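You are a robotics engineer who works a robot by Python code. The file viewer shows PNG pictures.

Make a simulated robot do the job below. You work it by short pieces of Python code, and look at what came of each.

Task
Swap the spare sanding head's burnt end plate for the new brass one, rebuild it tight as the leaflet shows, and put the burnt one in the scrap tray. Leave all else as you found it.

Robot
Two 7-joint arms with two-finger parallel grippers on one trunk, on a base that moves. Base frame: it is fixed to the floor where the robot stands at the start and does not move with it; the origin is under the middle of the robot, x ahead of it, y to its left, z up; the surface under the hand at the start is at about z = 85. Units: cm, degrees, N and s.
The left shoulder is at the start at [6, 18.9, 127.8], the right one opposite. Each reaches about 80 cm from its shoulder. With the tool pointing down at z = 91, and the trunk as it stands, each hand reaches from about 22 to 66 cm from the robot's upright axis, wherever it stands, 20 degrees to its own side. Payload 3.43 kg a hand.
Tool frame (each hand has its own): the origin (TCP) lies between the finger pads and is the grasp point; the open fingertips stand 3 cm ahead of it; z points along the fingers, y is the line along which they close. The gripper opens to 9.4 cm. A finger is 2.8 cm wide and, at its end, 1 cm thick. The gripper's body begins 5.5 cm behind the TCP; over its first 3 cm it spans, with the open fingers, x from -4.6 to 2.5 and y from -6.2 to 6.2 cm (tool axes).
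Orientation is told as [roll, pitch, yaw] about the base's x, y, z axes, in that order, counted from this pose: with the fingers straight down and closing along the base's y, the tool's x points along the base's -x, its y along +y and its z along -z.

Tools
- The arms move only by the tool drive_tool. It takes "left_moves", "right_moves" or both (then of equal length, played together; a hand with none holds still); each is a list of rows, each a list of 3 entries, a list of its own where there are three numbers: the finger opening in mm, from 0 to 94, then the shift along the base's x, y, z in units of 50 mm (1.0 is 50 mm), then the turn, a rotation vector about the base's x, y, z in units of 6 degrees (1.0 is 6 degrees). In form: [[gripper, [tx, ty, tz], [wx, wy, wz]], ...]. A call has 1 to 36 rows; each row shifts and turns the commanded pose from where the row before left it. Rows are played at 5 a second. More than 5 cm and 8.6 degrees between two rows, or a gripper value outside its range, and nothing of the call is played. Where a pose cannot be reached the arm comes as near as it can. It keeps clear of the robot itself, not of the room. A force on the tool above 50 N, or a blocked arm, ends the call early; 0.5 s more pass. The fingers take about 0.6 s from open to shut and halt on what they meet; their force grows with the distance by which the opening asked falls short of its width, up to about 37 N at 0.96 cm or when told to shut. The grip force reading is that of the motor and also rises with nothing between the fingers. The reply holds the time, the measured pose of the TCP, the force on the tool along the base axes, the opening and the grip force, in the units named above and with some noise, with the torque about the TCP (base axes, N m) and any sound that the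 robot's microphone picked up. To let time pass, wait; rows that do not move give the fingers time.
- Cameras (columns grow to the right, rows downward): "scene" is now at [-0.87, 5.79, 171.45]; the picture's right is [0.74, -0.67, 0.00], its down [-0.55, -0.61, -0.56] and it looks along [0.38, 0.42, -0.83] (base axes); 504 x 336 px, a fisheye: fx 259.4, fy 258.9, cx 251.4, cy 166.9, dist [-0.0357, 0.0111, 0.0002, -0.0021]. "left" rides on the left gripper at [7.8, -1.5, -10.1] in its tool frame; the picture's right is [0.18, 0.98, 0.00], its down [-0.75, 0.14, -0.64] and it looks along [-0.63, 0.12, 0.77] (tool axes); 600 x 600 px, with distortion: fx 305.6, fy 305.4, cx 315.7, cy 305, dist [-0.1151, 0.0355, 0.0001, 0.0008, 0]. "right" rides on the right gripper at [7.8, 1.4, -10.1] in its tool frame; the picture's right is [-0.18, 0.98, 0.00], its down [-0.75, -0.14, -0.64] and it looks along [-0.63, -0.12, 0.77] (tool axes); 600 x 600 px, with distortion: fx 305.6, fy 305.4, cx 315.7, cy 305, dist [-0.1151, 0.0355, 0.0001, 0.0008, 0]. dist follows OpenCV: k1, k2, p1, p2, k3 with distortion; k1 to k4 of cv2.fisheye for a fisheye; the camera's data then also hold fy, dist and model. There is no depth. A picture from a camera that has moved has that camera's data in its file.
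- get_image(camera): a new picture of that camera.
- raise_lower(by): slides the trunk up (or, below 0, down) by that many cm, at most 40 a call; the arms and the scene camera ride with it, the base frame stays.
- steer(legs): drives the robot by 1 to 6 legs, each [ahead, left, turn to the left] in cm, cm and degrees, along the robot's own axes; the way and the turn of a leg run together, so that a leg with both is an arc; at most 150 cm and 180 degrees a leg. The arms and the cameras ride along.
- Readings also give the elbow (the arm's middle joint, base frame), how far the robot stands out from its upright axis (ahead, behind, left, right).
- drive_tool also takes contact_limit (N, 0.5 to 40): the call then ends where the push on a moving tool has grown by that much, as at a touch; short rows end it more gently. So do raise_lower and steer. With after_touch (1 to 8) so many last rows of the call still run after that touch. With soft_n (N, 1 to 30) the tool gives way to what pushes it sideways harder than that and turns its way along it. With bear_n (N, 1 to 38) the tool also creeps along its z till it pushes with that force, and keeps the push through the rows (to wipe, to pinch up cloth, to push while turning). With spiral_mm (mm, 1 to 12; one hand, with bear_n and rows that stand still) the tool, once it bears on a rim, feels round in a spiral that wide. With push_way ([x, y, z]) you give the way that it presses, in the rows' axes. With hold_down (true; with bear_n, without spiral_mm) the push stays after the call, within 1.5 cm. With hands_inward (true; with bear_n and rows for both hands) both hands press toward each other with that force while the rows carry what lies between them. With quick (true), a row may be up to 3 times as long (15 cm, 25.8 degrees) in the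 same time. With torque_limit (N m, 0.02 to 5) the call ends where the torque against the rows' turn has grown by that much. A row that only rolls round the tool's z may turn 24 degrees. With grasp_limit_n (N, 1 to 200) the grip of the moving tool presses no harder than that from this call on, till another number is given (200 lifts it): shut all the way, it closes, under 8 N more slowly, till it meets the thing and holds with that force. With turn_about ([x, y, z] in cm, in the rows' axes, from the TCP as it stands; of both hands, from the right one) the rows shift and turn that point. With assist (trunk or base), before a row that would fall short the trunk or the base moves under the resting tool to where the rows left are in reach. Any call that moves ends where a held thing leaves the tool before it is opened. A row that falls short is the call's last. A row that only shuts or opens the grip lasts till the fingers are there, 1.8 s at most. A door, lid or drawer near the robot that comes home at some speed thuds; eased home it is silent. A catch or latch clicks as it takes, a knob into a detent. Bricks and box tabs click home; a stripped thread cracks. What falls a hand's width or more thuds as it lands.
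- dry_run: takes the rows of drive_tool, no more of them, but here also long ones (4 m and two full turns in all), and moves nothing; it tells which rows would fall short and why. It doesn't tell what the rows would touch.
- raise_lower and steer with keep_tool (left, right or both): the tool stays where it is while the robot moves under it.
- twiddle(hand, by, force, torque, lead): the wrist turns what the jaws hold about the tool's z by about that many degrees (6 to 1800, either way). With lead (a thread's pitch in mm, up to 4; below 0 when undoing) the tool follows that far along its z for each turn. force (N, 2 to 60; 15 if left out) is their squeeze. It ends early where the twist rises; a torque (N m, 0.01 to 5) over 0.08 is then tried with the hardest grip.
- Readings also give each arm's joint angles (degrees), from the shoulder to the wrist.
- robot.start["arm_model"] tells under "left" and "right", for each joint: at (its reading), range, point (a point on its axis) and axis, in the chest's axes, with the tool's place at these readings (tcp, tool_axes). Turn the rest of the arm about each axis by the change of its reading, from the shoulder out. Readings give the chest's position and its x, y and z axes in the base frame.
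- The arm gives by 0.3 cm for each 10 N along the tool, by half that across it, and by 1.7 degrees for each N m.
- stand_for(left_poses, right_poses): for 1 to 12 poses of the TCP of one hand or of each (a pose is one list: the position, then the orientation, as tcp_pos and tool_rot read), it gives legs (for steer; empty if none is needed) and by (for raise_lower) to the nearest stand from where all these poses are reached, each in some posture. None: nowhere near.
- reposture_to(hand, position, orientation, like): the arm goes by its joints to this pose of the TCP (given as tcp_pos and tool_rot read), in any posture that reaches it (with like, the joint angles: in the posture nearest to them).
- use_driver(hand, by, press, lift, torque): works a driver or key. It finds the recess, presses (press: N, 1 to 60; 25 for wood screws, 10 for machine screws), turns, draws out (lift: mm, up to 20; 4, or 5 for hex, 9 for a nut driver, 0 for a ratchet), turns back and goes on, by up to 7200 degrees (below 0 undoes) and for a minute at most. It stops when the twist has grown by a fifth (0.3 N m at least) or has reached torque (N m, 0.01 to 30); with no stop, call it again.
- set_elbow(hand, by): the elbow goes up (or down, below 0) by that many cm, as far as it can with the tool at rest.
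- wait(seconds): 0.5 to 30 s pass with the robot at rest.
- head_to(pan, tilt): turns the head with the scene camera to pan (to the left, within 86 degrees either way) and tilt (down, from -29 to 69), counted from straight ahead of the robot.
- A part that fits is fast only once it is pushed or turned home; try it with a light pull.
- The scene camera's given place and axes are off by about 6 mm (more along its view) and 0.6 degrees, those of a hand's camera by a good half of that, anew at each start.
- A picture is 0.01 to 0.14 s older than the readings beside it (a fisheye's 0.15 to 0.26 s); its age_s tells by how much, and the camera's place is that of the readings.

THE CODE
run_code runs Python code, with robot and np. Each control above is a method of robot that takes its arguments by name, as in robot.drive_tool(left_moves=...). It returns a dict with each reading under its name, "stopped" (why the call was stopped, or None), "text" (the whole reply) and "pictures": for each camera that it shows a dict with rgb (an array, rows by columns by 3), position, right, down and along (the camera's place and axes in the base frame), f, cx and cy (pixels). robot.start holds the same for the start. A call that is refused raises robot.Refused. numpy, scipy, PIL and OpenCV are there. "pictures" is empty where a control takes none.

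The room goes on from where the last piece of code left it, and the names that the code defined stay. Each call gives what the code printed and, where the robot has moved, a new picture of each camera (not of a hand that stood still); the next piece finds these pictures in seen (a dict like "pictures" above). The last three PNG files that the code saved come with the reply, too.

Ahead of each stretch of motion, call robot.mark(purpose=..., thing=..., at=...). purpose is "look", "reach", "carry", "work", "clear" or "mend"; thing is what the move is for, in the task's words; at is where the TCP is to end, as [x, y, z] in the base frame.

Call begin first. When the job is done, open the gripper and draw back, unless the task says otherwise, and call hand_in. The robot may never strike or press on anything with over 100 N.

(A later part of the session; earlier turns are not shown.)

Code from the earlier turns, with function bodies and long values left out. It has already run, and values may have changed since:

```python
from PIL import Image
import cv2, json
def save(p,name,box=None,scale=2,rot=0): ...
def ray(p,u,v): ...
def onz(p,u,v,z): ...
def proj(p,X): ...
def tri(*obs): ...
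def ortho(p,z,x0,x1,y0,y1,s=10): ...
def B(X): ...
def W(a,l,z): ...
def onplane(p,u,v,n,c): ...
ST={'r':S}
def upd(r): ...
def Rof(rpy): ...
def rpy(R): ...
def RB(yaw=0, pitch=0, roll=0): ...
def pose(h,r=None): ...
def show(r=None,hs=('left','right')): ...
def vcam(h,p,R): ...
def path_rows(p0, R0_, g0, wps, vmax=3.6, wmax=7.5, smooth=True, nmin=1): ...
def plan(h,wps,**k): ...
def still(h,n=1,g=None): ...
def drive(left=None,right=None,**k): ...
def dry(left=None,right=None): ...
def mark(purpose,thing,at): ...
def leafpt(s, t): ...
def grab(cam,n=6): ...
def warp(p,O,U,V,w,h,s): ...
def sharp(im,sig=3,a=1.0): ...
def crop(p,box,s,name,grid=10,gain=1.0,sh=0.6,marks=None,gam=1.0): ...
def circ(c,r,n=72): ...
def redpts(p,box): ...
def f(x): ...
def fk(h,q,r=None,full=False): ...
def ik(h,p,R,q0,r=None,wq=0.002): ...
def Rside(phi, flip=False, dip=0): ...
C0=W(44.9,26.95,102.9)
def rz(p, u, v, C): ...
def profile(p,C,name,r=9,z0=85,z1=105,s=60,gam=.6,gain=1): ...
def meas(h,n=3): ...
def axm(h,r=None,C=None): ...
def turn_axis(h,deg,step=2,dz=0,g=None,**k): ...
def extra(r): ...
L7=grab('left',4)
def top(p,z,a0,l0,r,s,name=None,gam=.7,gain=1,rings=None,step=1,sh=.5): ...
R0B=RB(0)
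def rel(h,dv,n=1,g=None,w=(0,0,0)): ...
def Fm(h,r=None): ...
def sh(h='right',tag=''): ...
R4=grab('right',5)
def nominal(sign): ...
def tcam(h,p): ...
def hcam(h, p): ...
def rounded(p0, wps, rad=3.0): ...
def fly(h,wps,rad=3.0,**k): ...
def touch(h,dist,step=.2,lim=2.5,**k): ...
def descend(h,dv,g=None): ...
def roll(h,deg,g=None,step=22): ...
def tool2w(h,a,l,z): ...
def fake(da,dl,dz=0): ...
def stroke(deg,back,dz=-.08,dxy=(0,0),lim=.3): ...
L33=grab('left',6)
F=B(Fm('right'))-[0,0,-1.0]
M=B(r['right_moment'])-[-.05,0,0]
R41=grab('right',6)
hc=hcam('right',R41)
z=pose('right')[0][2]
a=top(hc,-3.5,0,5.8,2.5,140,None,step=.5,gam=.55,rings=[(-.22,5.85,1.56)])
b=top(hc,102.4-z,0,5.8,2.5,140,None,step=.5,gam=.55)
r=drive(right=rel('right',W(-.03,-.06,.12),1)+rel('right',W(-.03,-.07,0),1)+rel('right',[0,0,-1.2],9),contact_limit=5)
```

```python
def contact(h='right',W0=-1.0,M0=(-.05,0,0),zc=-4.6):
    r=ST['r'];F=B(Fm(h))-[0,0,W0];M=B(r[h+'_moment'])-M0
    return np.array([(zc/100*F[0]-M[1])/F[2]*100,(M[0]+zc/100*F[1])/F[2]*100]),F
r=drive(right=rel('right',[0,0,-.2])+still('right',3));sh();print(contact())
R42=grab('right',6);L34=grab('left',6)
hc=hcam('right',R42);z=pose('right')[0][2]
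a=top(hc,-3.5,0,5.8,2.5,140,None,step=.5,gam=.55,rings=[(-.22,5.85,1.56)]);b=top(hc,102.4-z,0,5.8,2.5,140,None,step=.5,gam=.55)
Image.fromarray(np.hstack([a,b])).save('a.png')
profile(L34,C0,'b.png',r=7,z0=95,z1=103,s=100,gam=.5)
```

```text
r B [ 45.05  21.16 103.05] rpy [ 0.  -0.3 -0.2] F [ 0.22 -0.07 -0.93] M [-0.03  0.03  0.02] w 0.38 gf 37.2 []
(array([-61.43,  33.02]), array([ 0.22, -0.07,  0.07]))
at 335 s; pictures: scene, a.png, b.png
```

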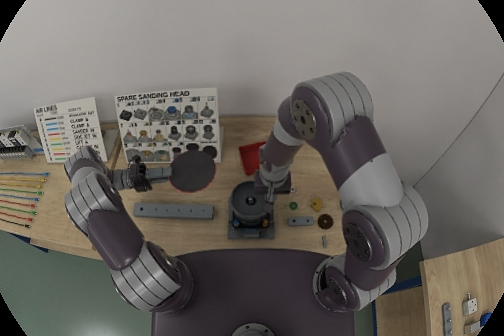

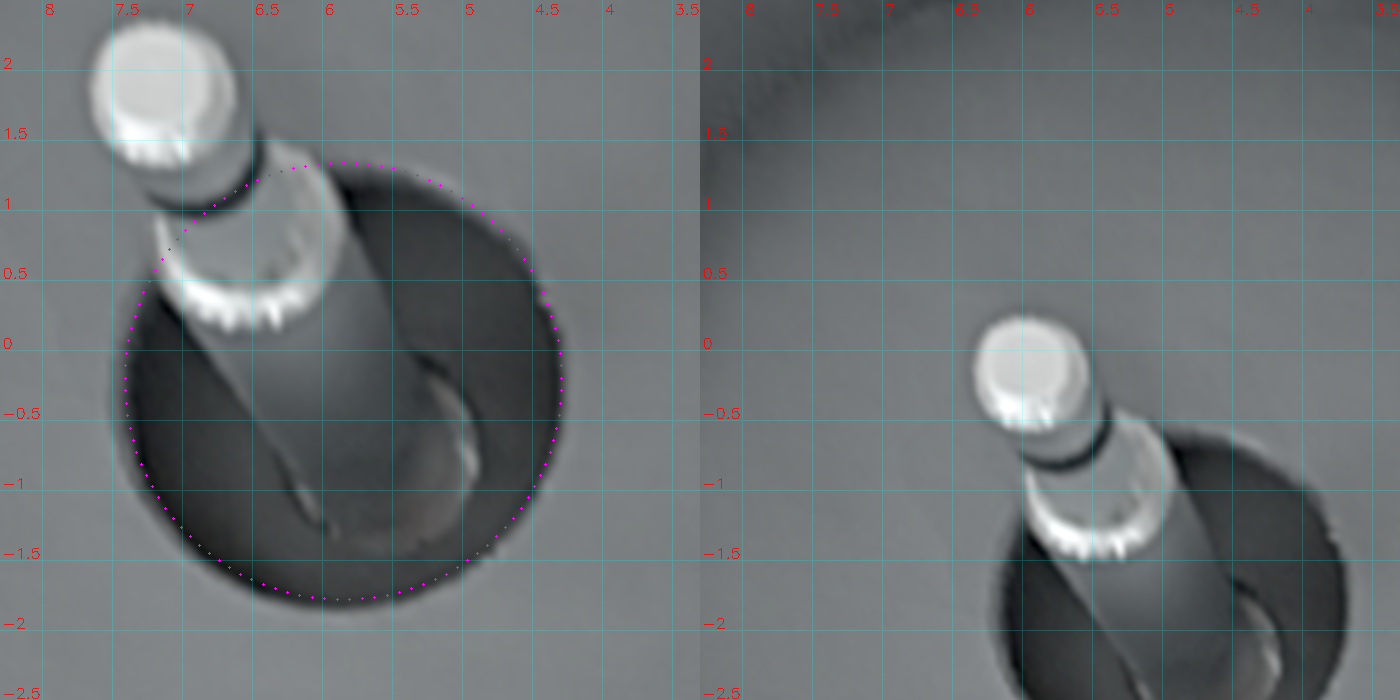

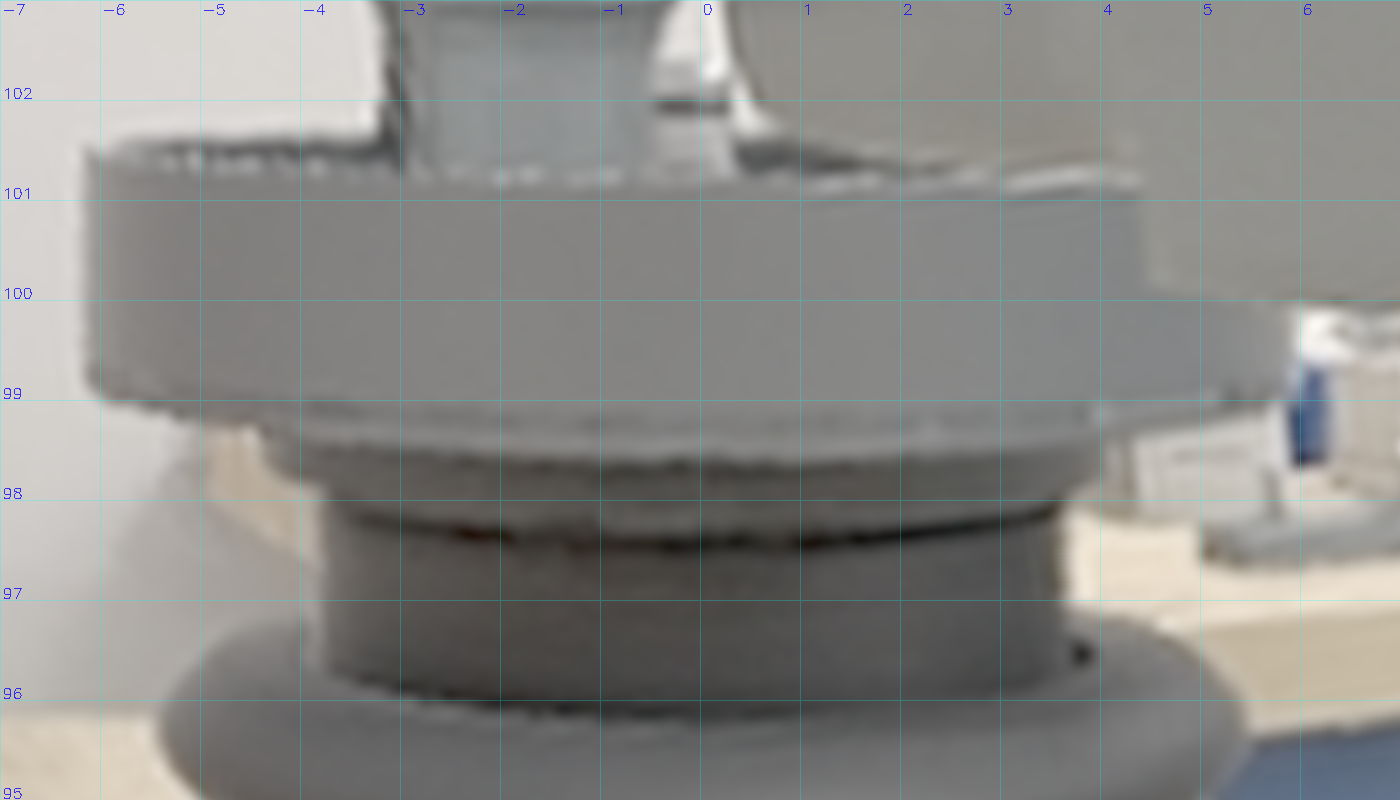

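```python
mark('work','shroud',W(45,21.15,102.4))
for i in range(10):
    r=drive(right=rel('right',[0,0,-.15]));sh(tag=str(i))
    if any('snap' in x or 'click' in x for x in extra(r)) or r['right_ft_force'][2]>18: break
L35=grab('left',6);profile(L35,C0,'b.png',r=7,z0=95,z1=103,s=100,gam=.5)
```

```text
0 r B [ 45.17  21.07 102.89] rpy [ 0.  -0.3 -0.2] F [-0.58  0.44 -0.5 ] M [-0.08  0.02  0.  ] w 0.38 gf 37.2 []
1 r B [ 45.1   21.15 102.71] rpy [ 0.  -0.3 -0.2] F [-0.55 -0.32 -1.2 ] M [-0.06  0.02  0.02] w 0.38 gf 36.8 []
2 r B [ 45.05  21.15 102.59] rpy [ 0.1 -0.2 -0.2] F [ 0.12 -0.8   0.3 ] M [0.06 0.05 0.03] w 0.38 gf 37.0 []
3 r B [ 45.09  20.95 102.57] rpy [ 0.1 -0.1 -0.2] F [ 1.31 -0.5   2.4 ] M [ 0.02  0.33 -0.01] w 0.38 gf 36.6 ['heard: snap']
at 337 s; pictures: scene, right, b.png
```

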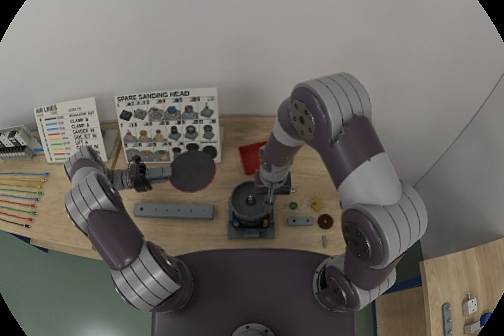

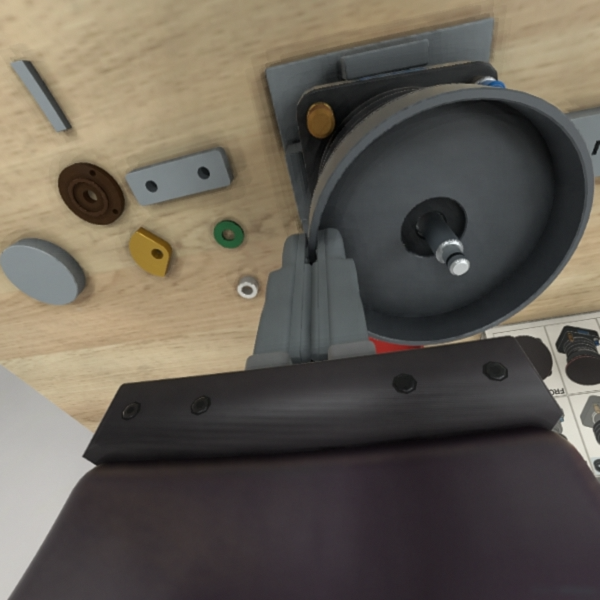

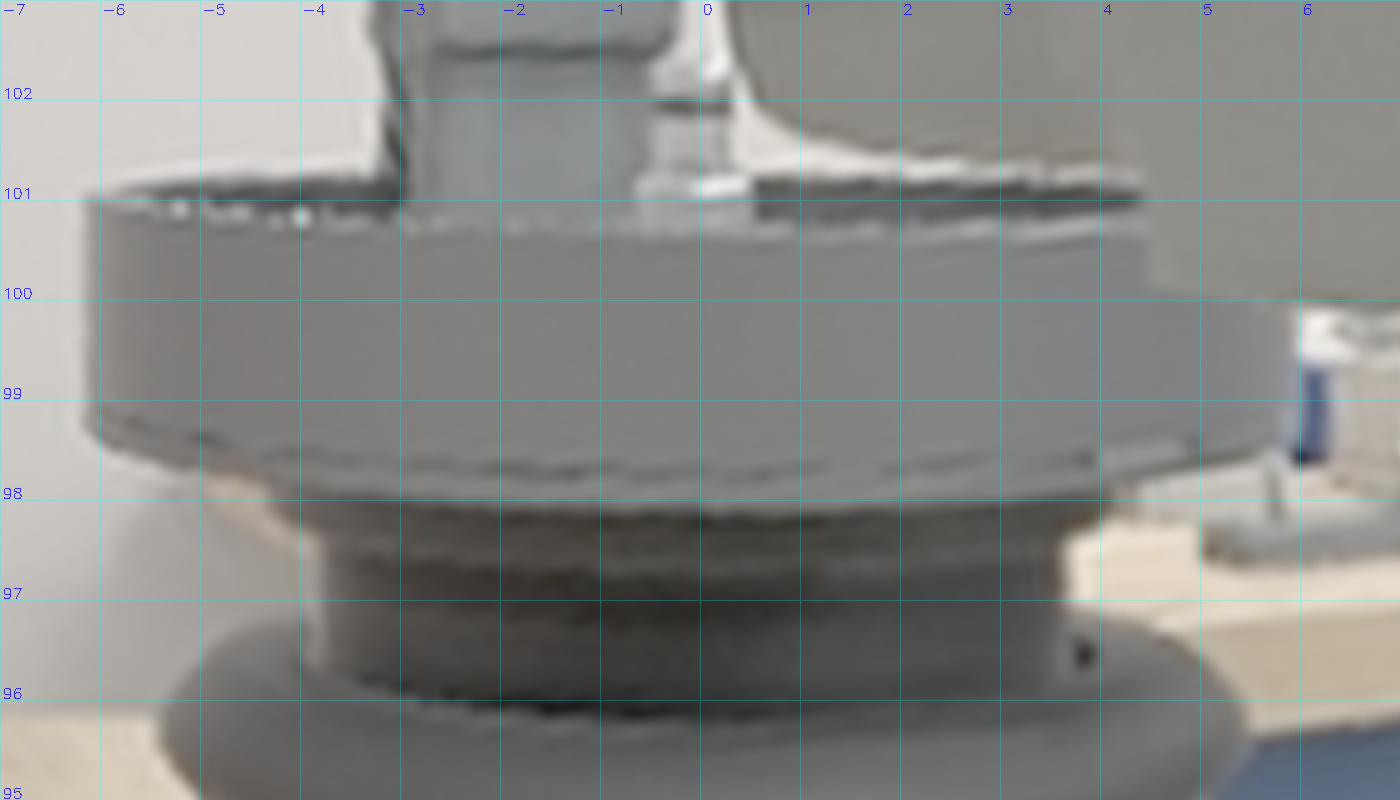

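```python
r=drive(right=rel('right',[0,0,-.12])+still('right',2));sh()
for i in range(4):
    r=drive(right=rel('right',[0,0,.25 if i==0 else .07])+still('right',2));sh()
    if Fm('right')[2]<-2.8 or extra(r): break
```

```text
r B [ 45.07  20.94 102.52] rpy [ 0.1  0.1 -0.3] F [ 0.21 -4.16  5.33] M [0.01 0.21 0.02] w 0.38 gf 36.9 []
 r B [ 45.07  20.94 102.52] rpy [ 0.   0.  -0.3] F [ 0.57 -1.13 -0.51] M [0.02 0.22 0.02] w 0.38 gf 37.3 []
 r B [ 45.07  20.94 102.52] rpy [ 0.   0.  -0.3] F [ 1.51 -2.78 -3.63] M [0.02 0.19 0.  ] w 0.38 gf 36.6 []
at 339 s; pictures: scene
```

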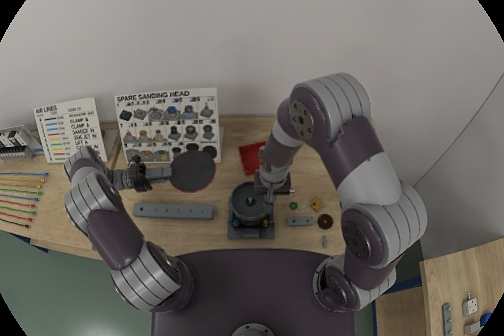

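```python
mark('clear','shroud',W(45,21.1,106))
r=drive(right=rel('right',[0,0,-.14],1)+still('right',1,9)+still('right',1,20));sh()
mark('reach','spacer',W(55.6,11.4,88.5))
r=drive(right=fly('right',[(W(45.05,21.05,106.5),R0B,20),(W(54.5,12.3,104.5),R0B,30),(W(55.6,11.4,91.3),R0B,32)],rad=4));sh()
R43=grab('right',5)
top(hcam('right',R43),86.22-pose('right')[0][2],0,0,2.5,150,'a.png',step=.5,gam=.9,rings=[(0,0,1.1),(0,0,.64)])
```

```text
r B [ 45.05  20.94 102.53] rpy [-0.3 -0.3 -0.3] F [0.03 0.11 0.22] M [ 0.02  0.   -0.05] w 2.05 gf 0.1 []
 r B [55.47 11.52 91.27] rpy [0.3 0.  0.2] F [0.81 0.44 0.4 ] M [ 0.03 -0.01 -0.02] w 3.09 gf 0.1 []
at 343 s; pictures: scene, right, a.png
```

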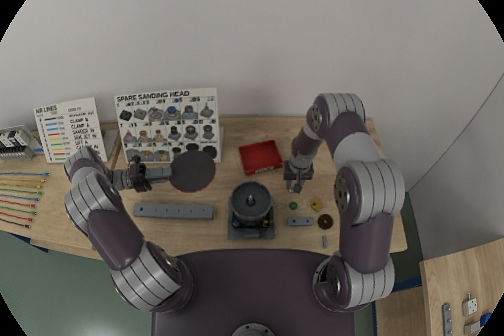

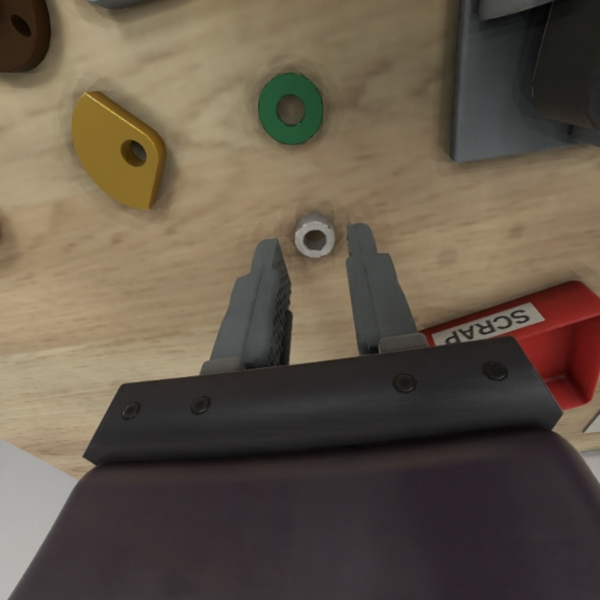

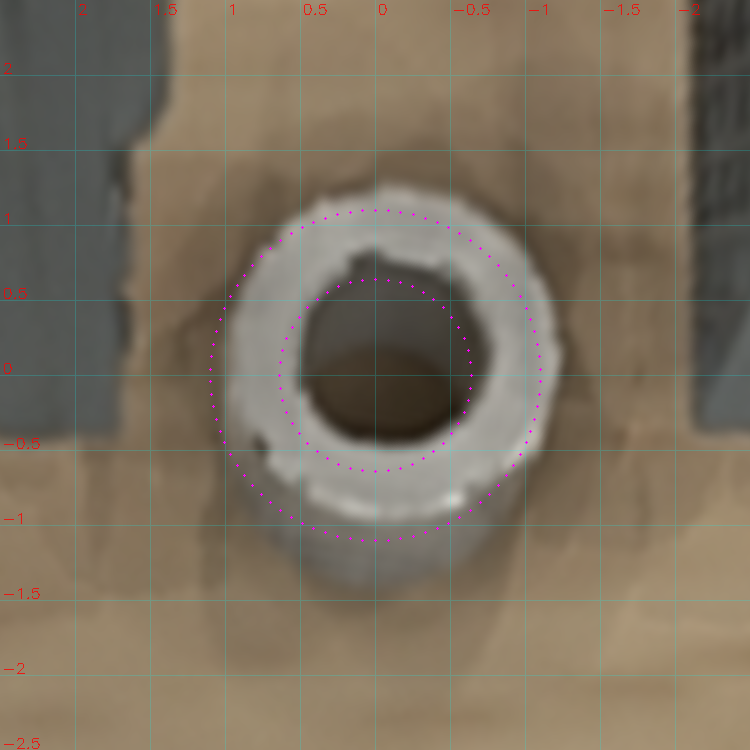

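```python
r=drive(right=descend('right',tool2w('right',.16,-.14,-2.67),30)+still('right',1,24)+still('right',3,15));sh()
AX=np.array([44.95,26.98])
mark('carry','spacer',W(*AX,102.25))
r=drive(right=fly('right',[(W(55,12,107.3),R0B),(W(*AX,107.5),R0B),(W(*AX,106.7),R0B)],rad=7));sh()
R44=grab('right',6);z=pose('right')[0][2];hc=hcam('right',R44)
a=top(hc,-2.38,0,0,2.5,120,None,step=.5,gam=.7,rings=[(0,0,1.1),(0,0,.64)]);b=top(hc,100.98-z,0,0,6.5,46.2,None,step=1,gam=.6,rings=[(0,0,6),(0,0,5.7)])
Image.fromarray(np.hstack([a,b[:600,:600]])).save('a.png')
top(hc,98.9-z,0,0,2.5,150,'b.png',step=.5,gam=.5,rings=[(0,0,1.55)])
```

```text
r B [55.69 11.52 88.53] rpy [ 0.  -0.1  0.3] F [ 0.11  0.13 -0.03] M [-0.02  0.01  0.  ] w 2.07 gf 21.1 []
 r B [ 45.1   26.83 106.87] rpy [0.3 0.3 0.2] F [-0.24  0.2  -0.2 ] M [-0.02 -0.    0.01] w 2.07 gf 22.1 []
at 348 s; pictures: scene, right, a.png, b.png
```

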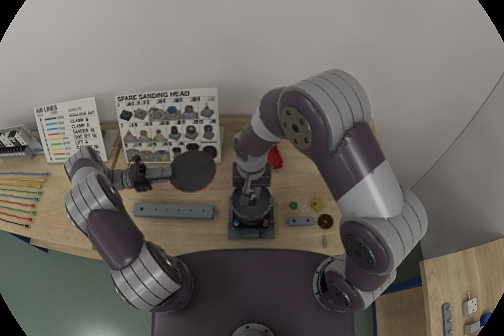

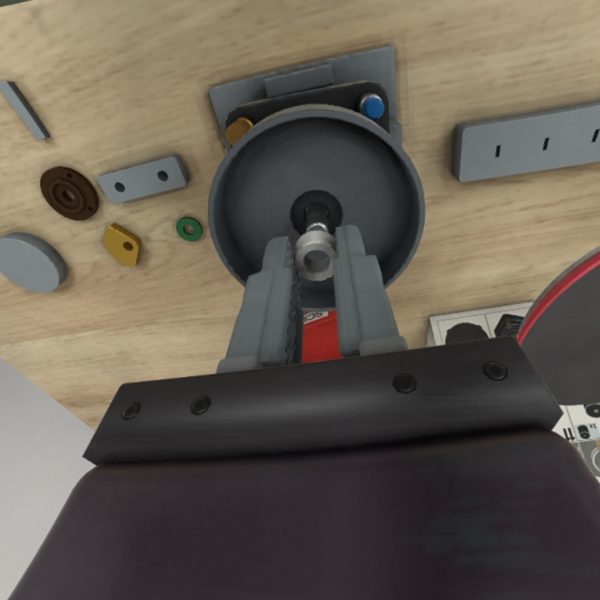

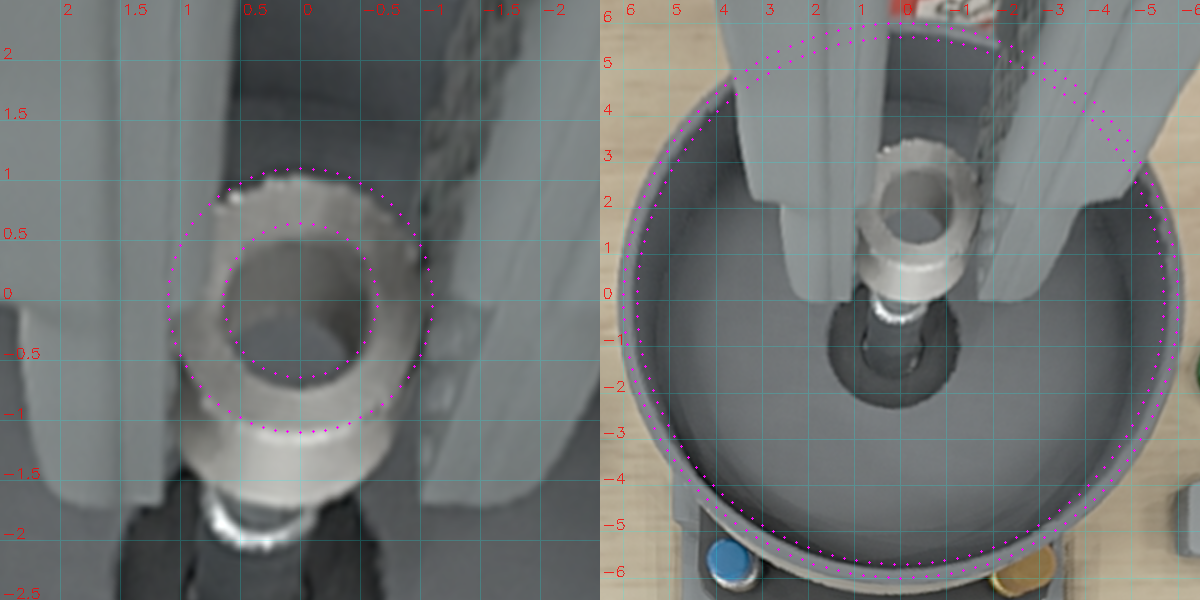

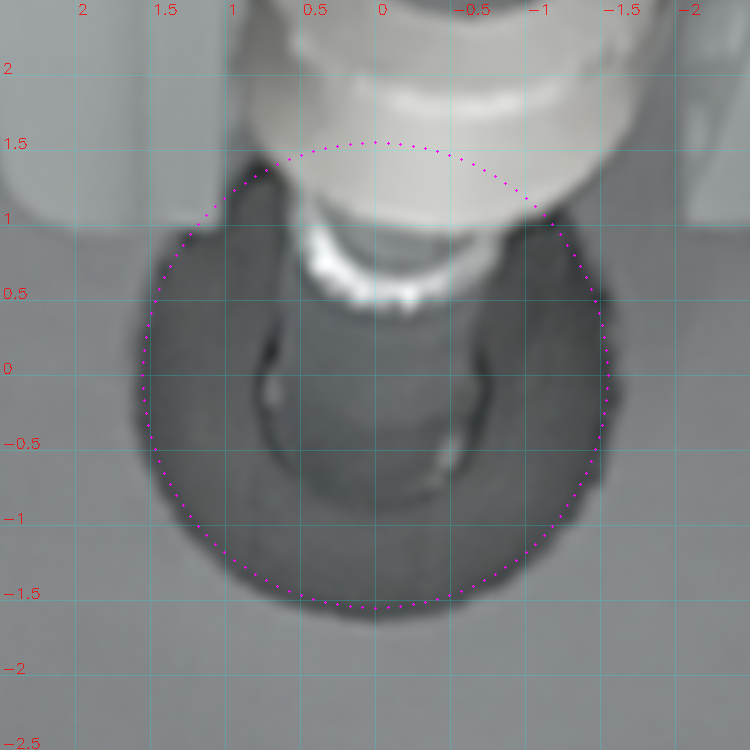

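```python
r=drive(right=rel('right',W(.02,0,-.5),1)+rel('right',[0,0,-3.4],10)+rel('right',[0,0,-1.2],8),contact_limit=3.5);sh()
z=pose('right')[0][2]
if r['stopped'] and z<102.45:
    R45=grab('right',4)
    mark('clear','spacer',W(*AX,106.5))
    r=drive(right=still('right',1,24)+still('right',1,32));
    mark('reach','counterweight',W(49.4,3.0,88.1))
    r=drive(right=fly('right',[(W(*AX,107.5),R0B,32),(W(49,4,105),R0B,50),(W(49.35,3.02,91),R0B,52)],rad=4.5));sh()
    R46=grab('right',5)
    top(hcam('right',R46),86.0-pose('right')[0][2],0,0,3.5,130,'a.png',step=.5,gam=.9)
    L36=grab('left',4)
```

```text
r B [ 44.9   26.91 102.13] rpy [0.2 0.  0.1] F [ 0.1  -0.57 -1.1 ] M [-0.03 -0.01 -0.01] w 2.07 gf 22.2 ['stopped in row 18 (right hand): the force on the tool changed by as much as was asked; the commanded pose now ']
 r B [49.38  2.88 91.06] rpy [-0.2  0.1 -0.1] F [ 0.18 -0.93 -0.5 ] M [ 0.01 -0.    0.02] w 5.17 gf 0.1 []
at 356 s; pictures: scene, right, a.png
```

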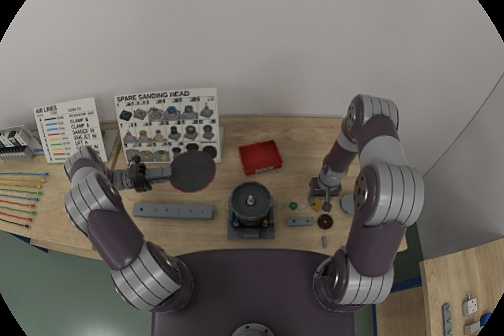

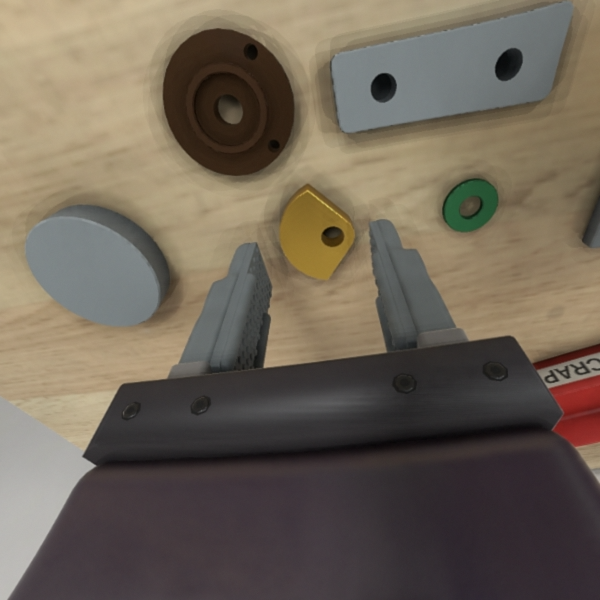

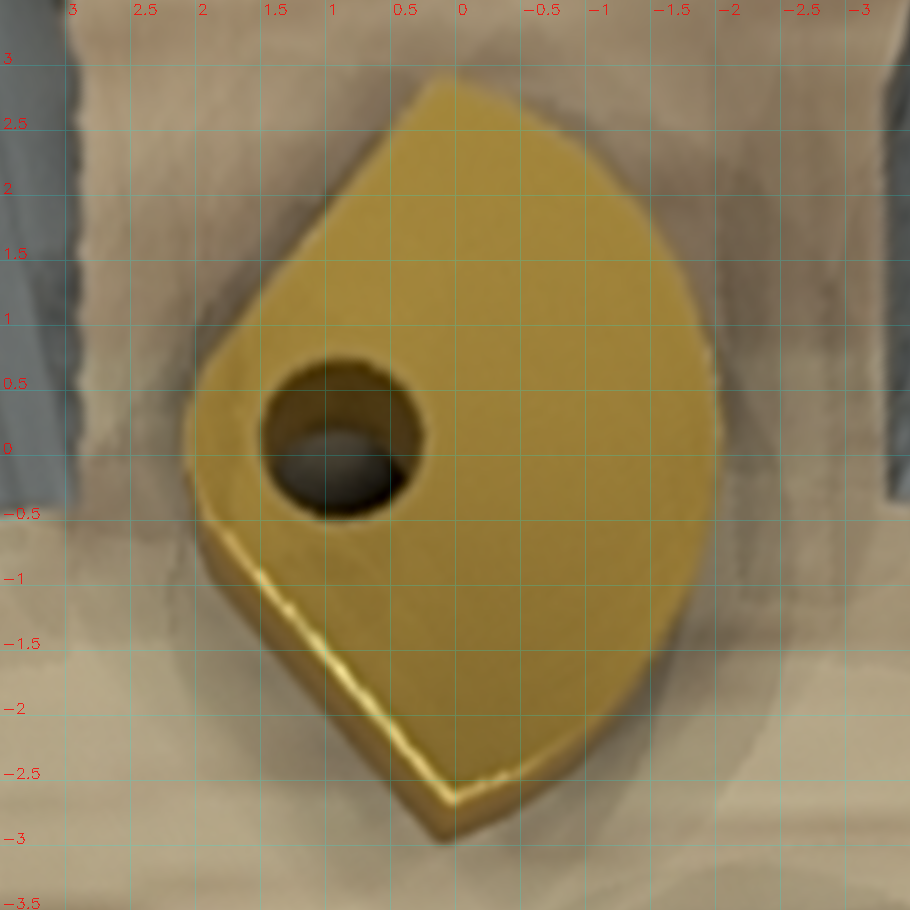

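```python
r=drive(right=descend('right',tool2w('right',.1,.02,-2.78),50)+still('right',1,43)+still('right',3,33));sh()
mark('carry','counterweight',W(AX[0],AX[1]-.86,103.1))
r=drive(right=fly('right',[(W(49,4,107),R0B),(W(AX[0],AX[1]-.86,107.3),R0B),(W(AX[0],AX[1]-.86,106.4),R0B)],rad=8));sh()
R47=grab('right',6);z=pose('right')[0][2];hc=hcam('right',R47)
a=top(hc,-2.25,0,.86,2,150,None,step=.5,gam=.8,rings=[(0,.86,.63)]);b=top(hc,98.9-z,0,.86,2,150,None,step=.5,gam=.5,rings=[(0,.86,1.6)])
Image.fromarray(np.hstack([a,b])).save('a.png')
top(hc,100.98-z,0,.86,6.5,75,'b.png',step=1,gam=.6,rings=[(0,.86,6.05),(0,.86,5.75)])
```

```text
r B [49.43  2.86 88.27] rpy [0.2 0.  0. ] F [-0.13  0.5   0.89] M [ 0.06 -0.04  0.01] w 4.02 gf 22.5 []
 r B [ 44.89  26.25 106.38] rpy [ 0.2  0.1 -0.1] F [-0.21 -0.56 -1.3 ] M [ 0.02  0.02 -0.02] w 4.02 gf 22.5 []
at 362 s; pictures: scene, right, a.png, b.png
```

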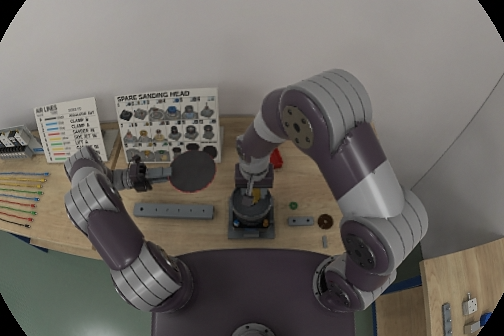

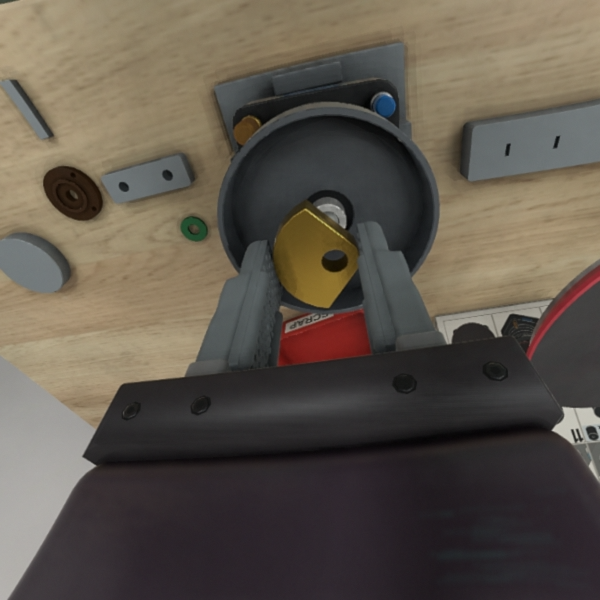

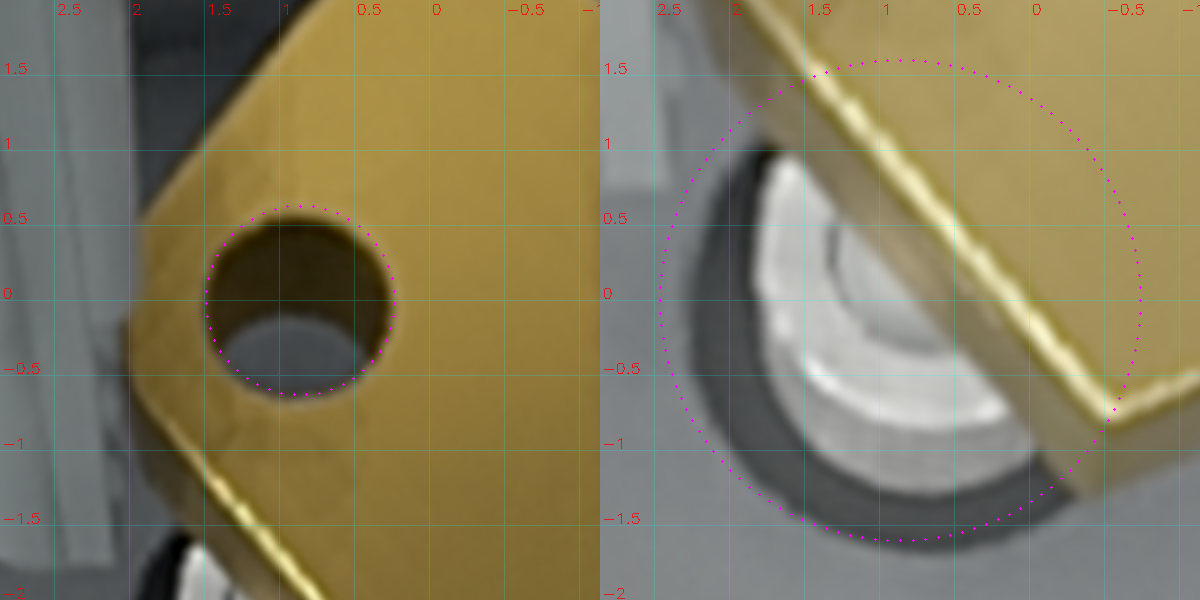

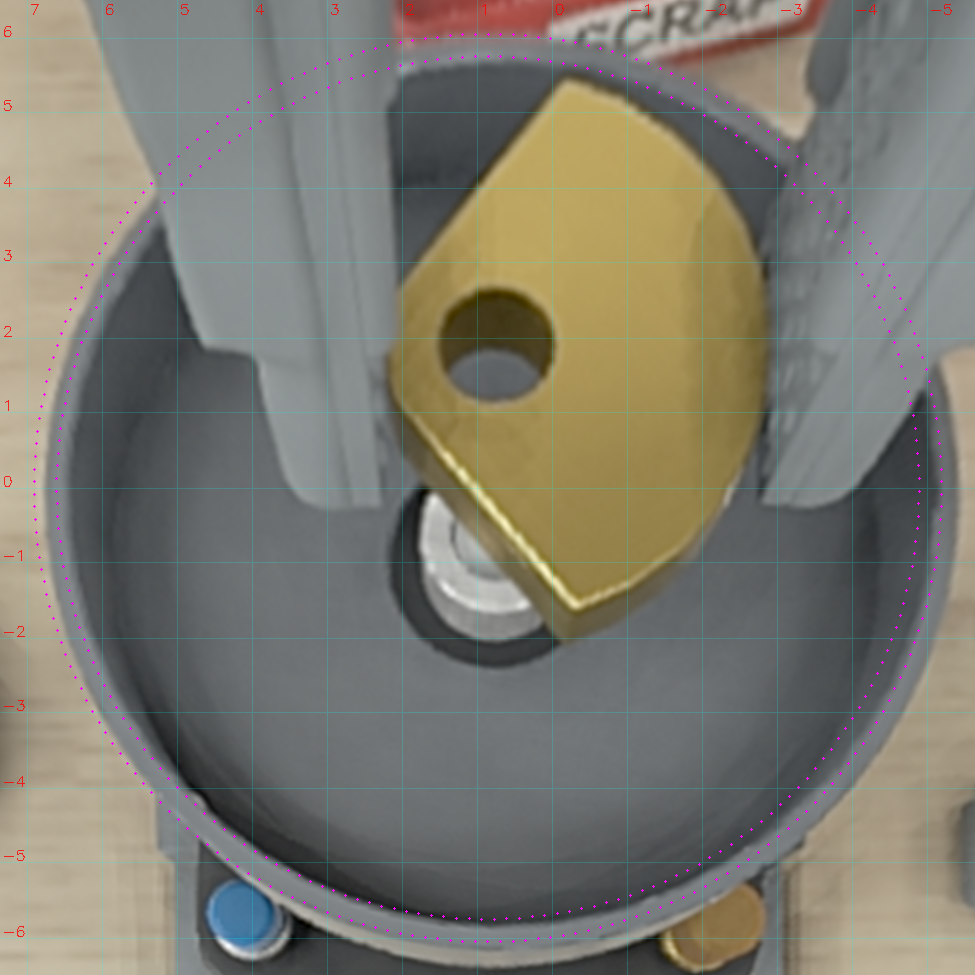

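```python
r=drive(right=rel('right',W(-.01,-.19,-.4),1)+rel('right',[0,0,-2.3],8)+rel('right',[0,0,-1.1],7),contact_limit=4);sh()
z=pose('right')[0][2]
if r['stopped'] and z<103.35:
    R48=grab('right',4)
    mark('clear','counterweight',W(AX[0],AX[1]-.86,106.5))
    r=drive(right=still('right',1,44)+still('right',1,52));
    mark('reach','green washer',W(49.5,11.5,88.1))
    r=drive(right=fly('right',[(W(AX[0],AX[1]-.86,107.5),R0B,52),(W(49,12,105.5),R0B,44),(W(49.45,11.5,89.8),R0B,41)],rad=4.5));sh()
    R49=grab('right',5)
    top(hcam('right',R49),85.42-pose('right')[0][2],0,0,2.5,150,'a.png',step=.5,gam=.9,rings=[(0,0,1.5),(0,0,.64)])
```

```text
r B [ 44.94  25.97 103.06] rpy [ 0.2  0.1 -0.1] F [-0.93  0.36 -0.3 ] M [ 0.01 -0.   -0.02] w 4.02 gf 22.0 ['stopped in row 15 (right hand): the force on the tool changed by as much as was asked; the commanded pose now ']
 r B [49.45 11.65 89.9 ] rpy [-0.4 -0.3  0. ] F [-0.32  0.01 -1.5 ] M [ 0.03 -0.01 -0.02] w 4.2 gf 0.1 []
at 369 s; pictures: scene, right, a.png
```

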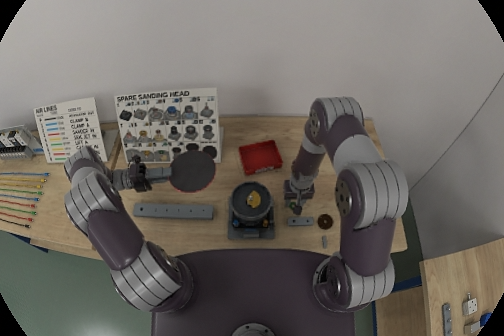

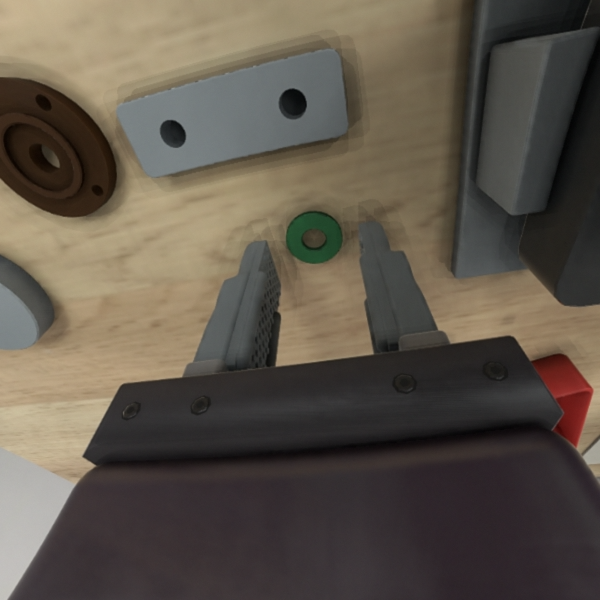

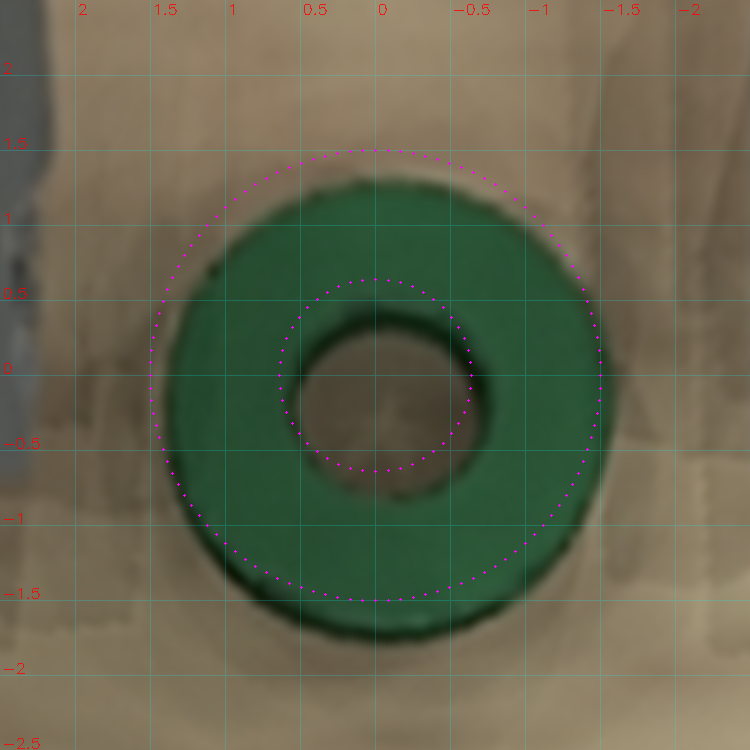

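```python
r=drive(right=rel('right',tool2w('right',-.18,-.1,-1.2),2,w=W(.25,.2,0))+rel('right',[0,0,-1.0],8),contact_limit=2.5);sh()
if r['stopped']:
    r=drive(right=rel('right',[0,0,.04],1,g=34)+still('right',1,28)+still('right',3,24));sh()
    mark('carry','green washer',W(*AX,103.9))
    r=drive(right=fly('right',[(W(49,12,106.8),R0B),(W(*AX,107),R0B),(W(*AX,106.2),R0B)],rad=6));sh()
    R50=grab('right',6);z=pose('right')[0][2];hc=hcam('right',R50)
    a=top(hc,-2.65,0,0,2,150,None,step=.5,gam=.7,rings=[(0,0,.64),(0,0,1.5)]);b=top(hc,100.87-z,0,0,3.2,93.75,None,step=.5,gam=.7,rings=[(0,0,2.93)])
    Image.fromarray(np.hstack([a,b[:600,:600]])).save('a.png')
    top(hc,100.98-z,0,0,6.5,75,'b.png',step=1,gam=.6,rings=[(0,0,6.05),(0,0,5.75)])
```

```text
r B [49.31 11.35 88.02] rpy [ 0.  -0.3  0. ] F [0.26 0.12 0.4 ] M [-0.01  0.    0.03] w 4.2 gf 0.0 ['stopped in row 9 (right hand): the force on the tool changed by as much as was asked; the commanded pose now l']
 r B [49.3  11.32 88.06] rpy [-0.1 -0.1  0.1] F [-0.26 -0.31 -0.06] M [ 0.02 -0.02 -0.01] w 2.91 gf 16.8 []
 r B [ 45.14  27.13 106.02] rpy [0.3 0.  0.1] F [-0.67 -0.07  0.1 ] M [ 0.04 -0.01 -0.01] w 2.91 gf 17.0 []
at 375 s; pictures: scene, right, a.png, b.png
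```

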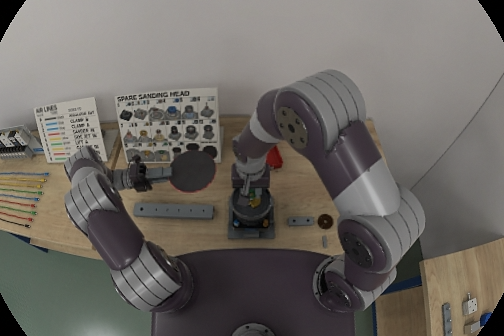

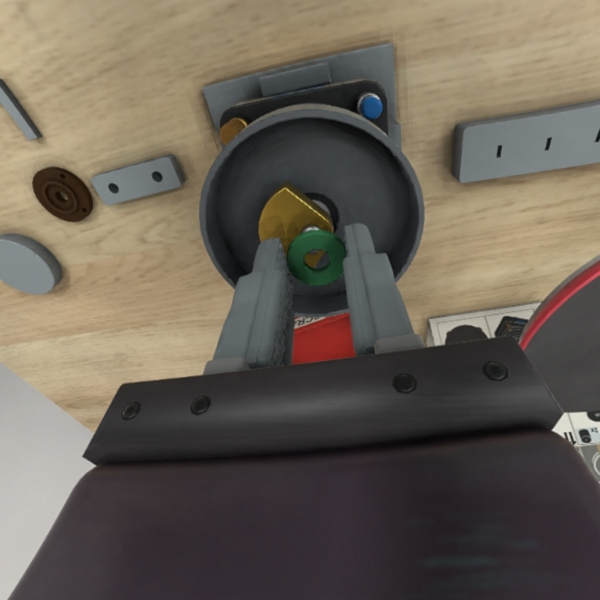

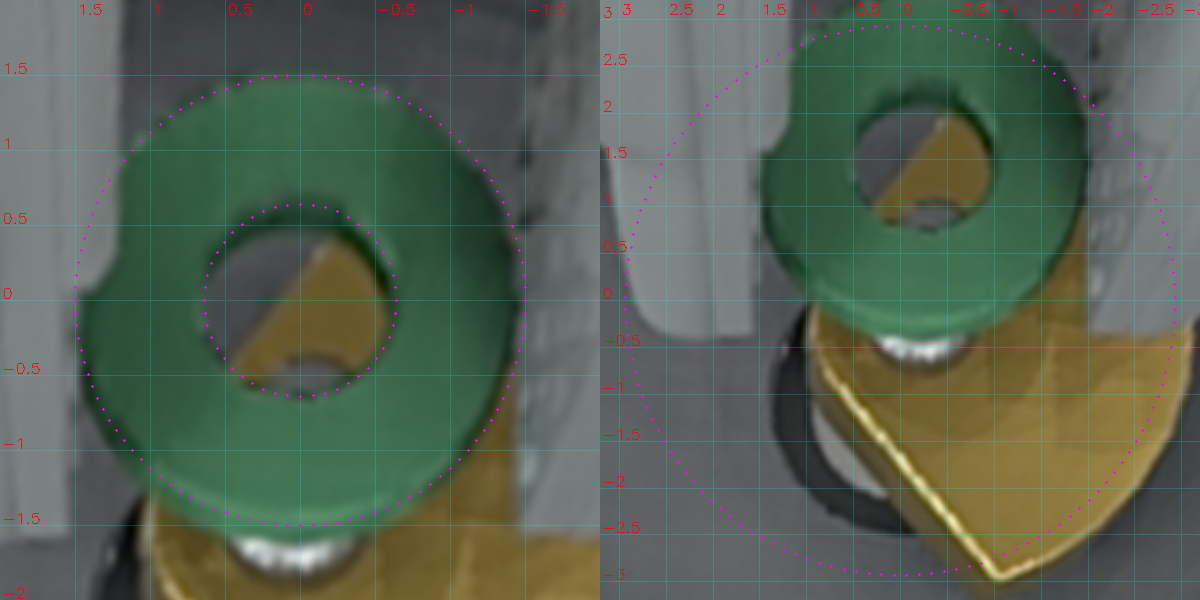

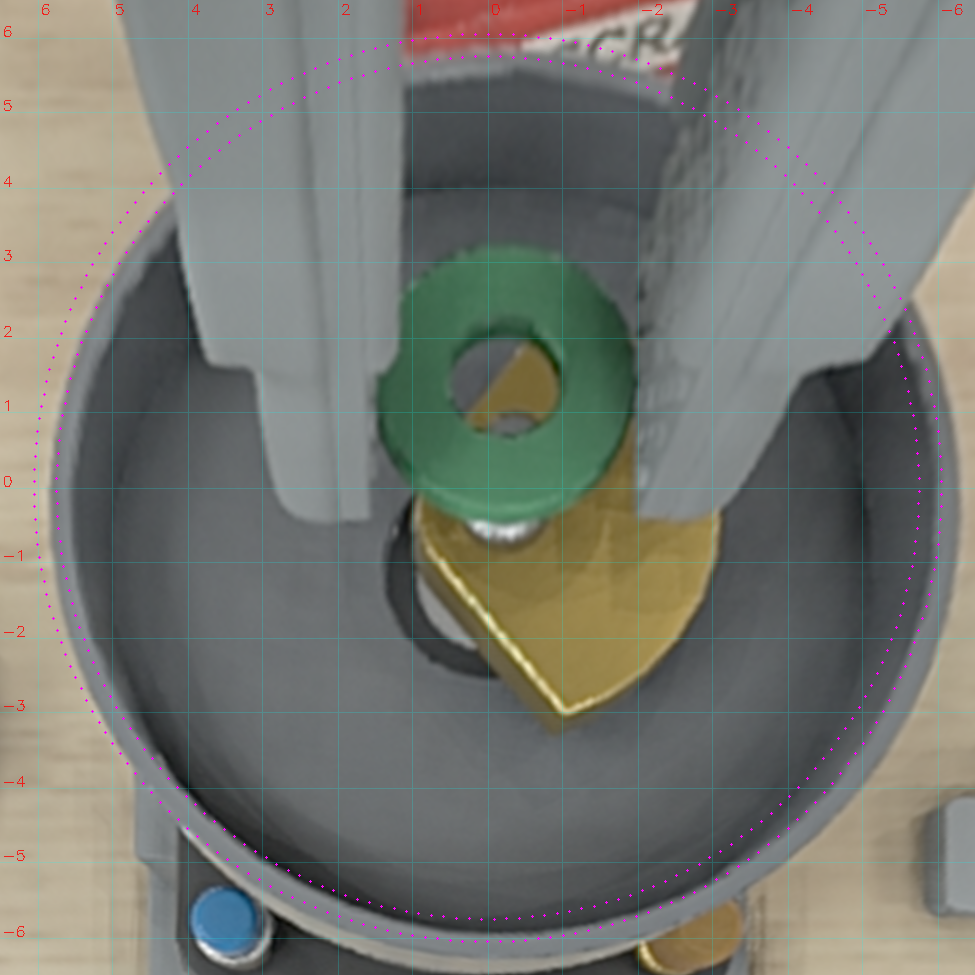

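```python
r=drive(right=rel('right',W(-.15,-.2,-.3),1)+rel('right',[0,0,-1.3],5)+rel('right',[0,0,-1.0],7),contact_limit=3);sh()
z=pose('right')[0][2]
if r['stopped'] and z<104.15:
    mark('clear','green washer',W(*AX,107))
    r=drive(right=rel('right',[0,0,.02],1,g=33)+still('right',1,42));
    R51=grab('right',5)
    a=top(hcam('right',R51),-2.6,0,0,3,110,None,step=.5,rings=[(0,0,1.5)]);b=top(hcam('right',R4),-2.6,0,0,3,110,None,step=.5,rings=[(0,0,1.5)])
    Image.fromarray(np.hstack([a,b])).save('a.png')
    mark('reach','burnt end plate',W(42.45,.3,88.2))
    r=drive(right=fly('right',[(W(*AX,108),R0B,44),(W(42.8,1.5,105),R0B,66),(W(42.45,.3,92),R0B,68)],rad=4.5));sh()
    L37=grab('left',8);profile(L37,C0,'b.png',r=7,z0=95,z1=103.5,s=100,gam=.6)
    a=crop(L7,(280,70,380,340),4,None,20,gam=.7);b=crop(L37,(280,70,380,340),4,None,20,gam=.7)
    g1=cv2.cvtColor(a,cv2.COLOR_RGB2GRAY);g2=cv2.cvtColor(b,cv2.COLOR_RGB2GRAY)
    Image.fromarray(np.hstack([a,b,np.dstack([g1,g2,g2])])).save('c.png')
```

```text
r B [ 44.81  26.92 104.02] rpy [0.3 0.  0.1] F [-1.22 -0.39  0.3 ] M [ 0.03  0.01 -0.03] w 2.91 gf 17.1 ['stopped in row 13 (right hand): the force on the tool changed by as much as was asked; the commanded pose now ']
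 r B [42.45  0.3  92.09] rpy [-0.2 -0.2 -0.2] F [ 1.49 -0.57  0.1 ] M [-0.04  0.04  0.02] w 6.78 gf 0.1 []
at 382 s; pictures: scene, right, a.png, b.png, c.png
```

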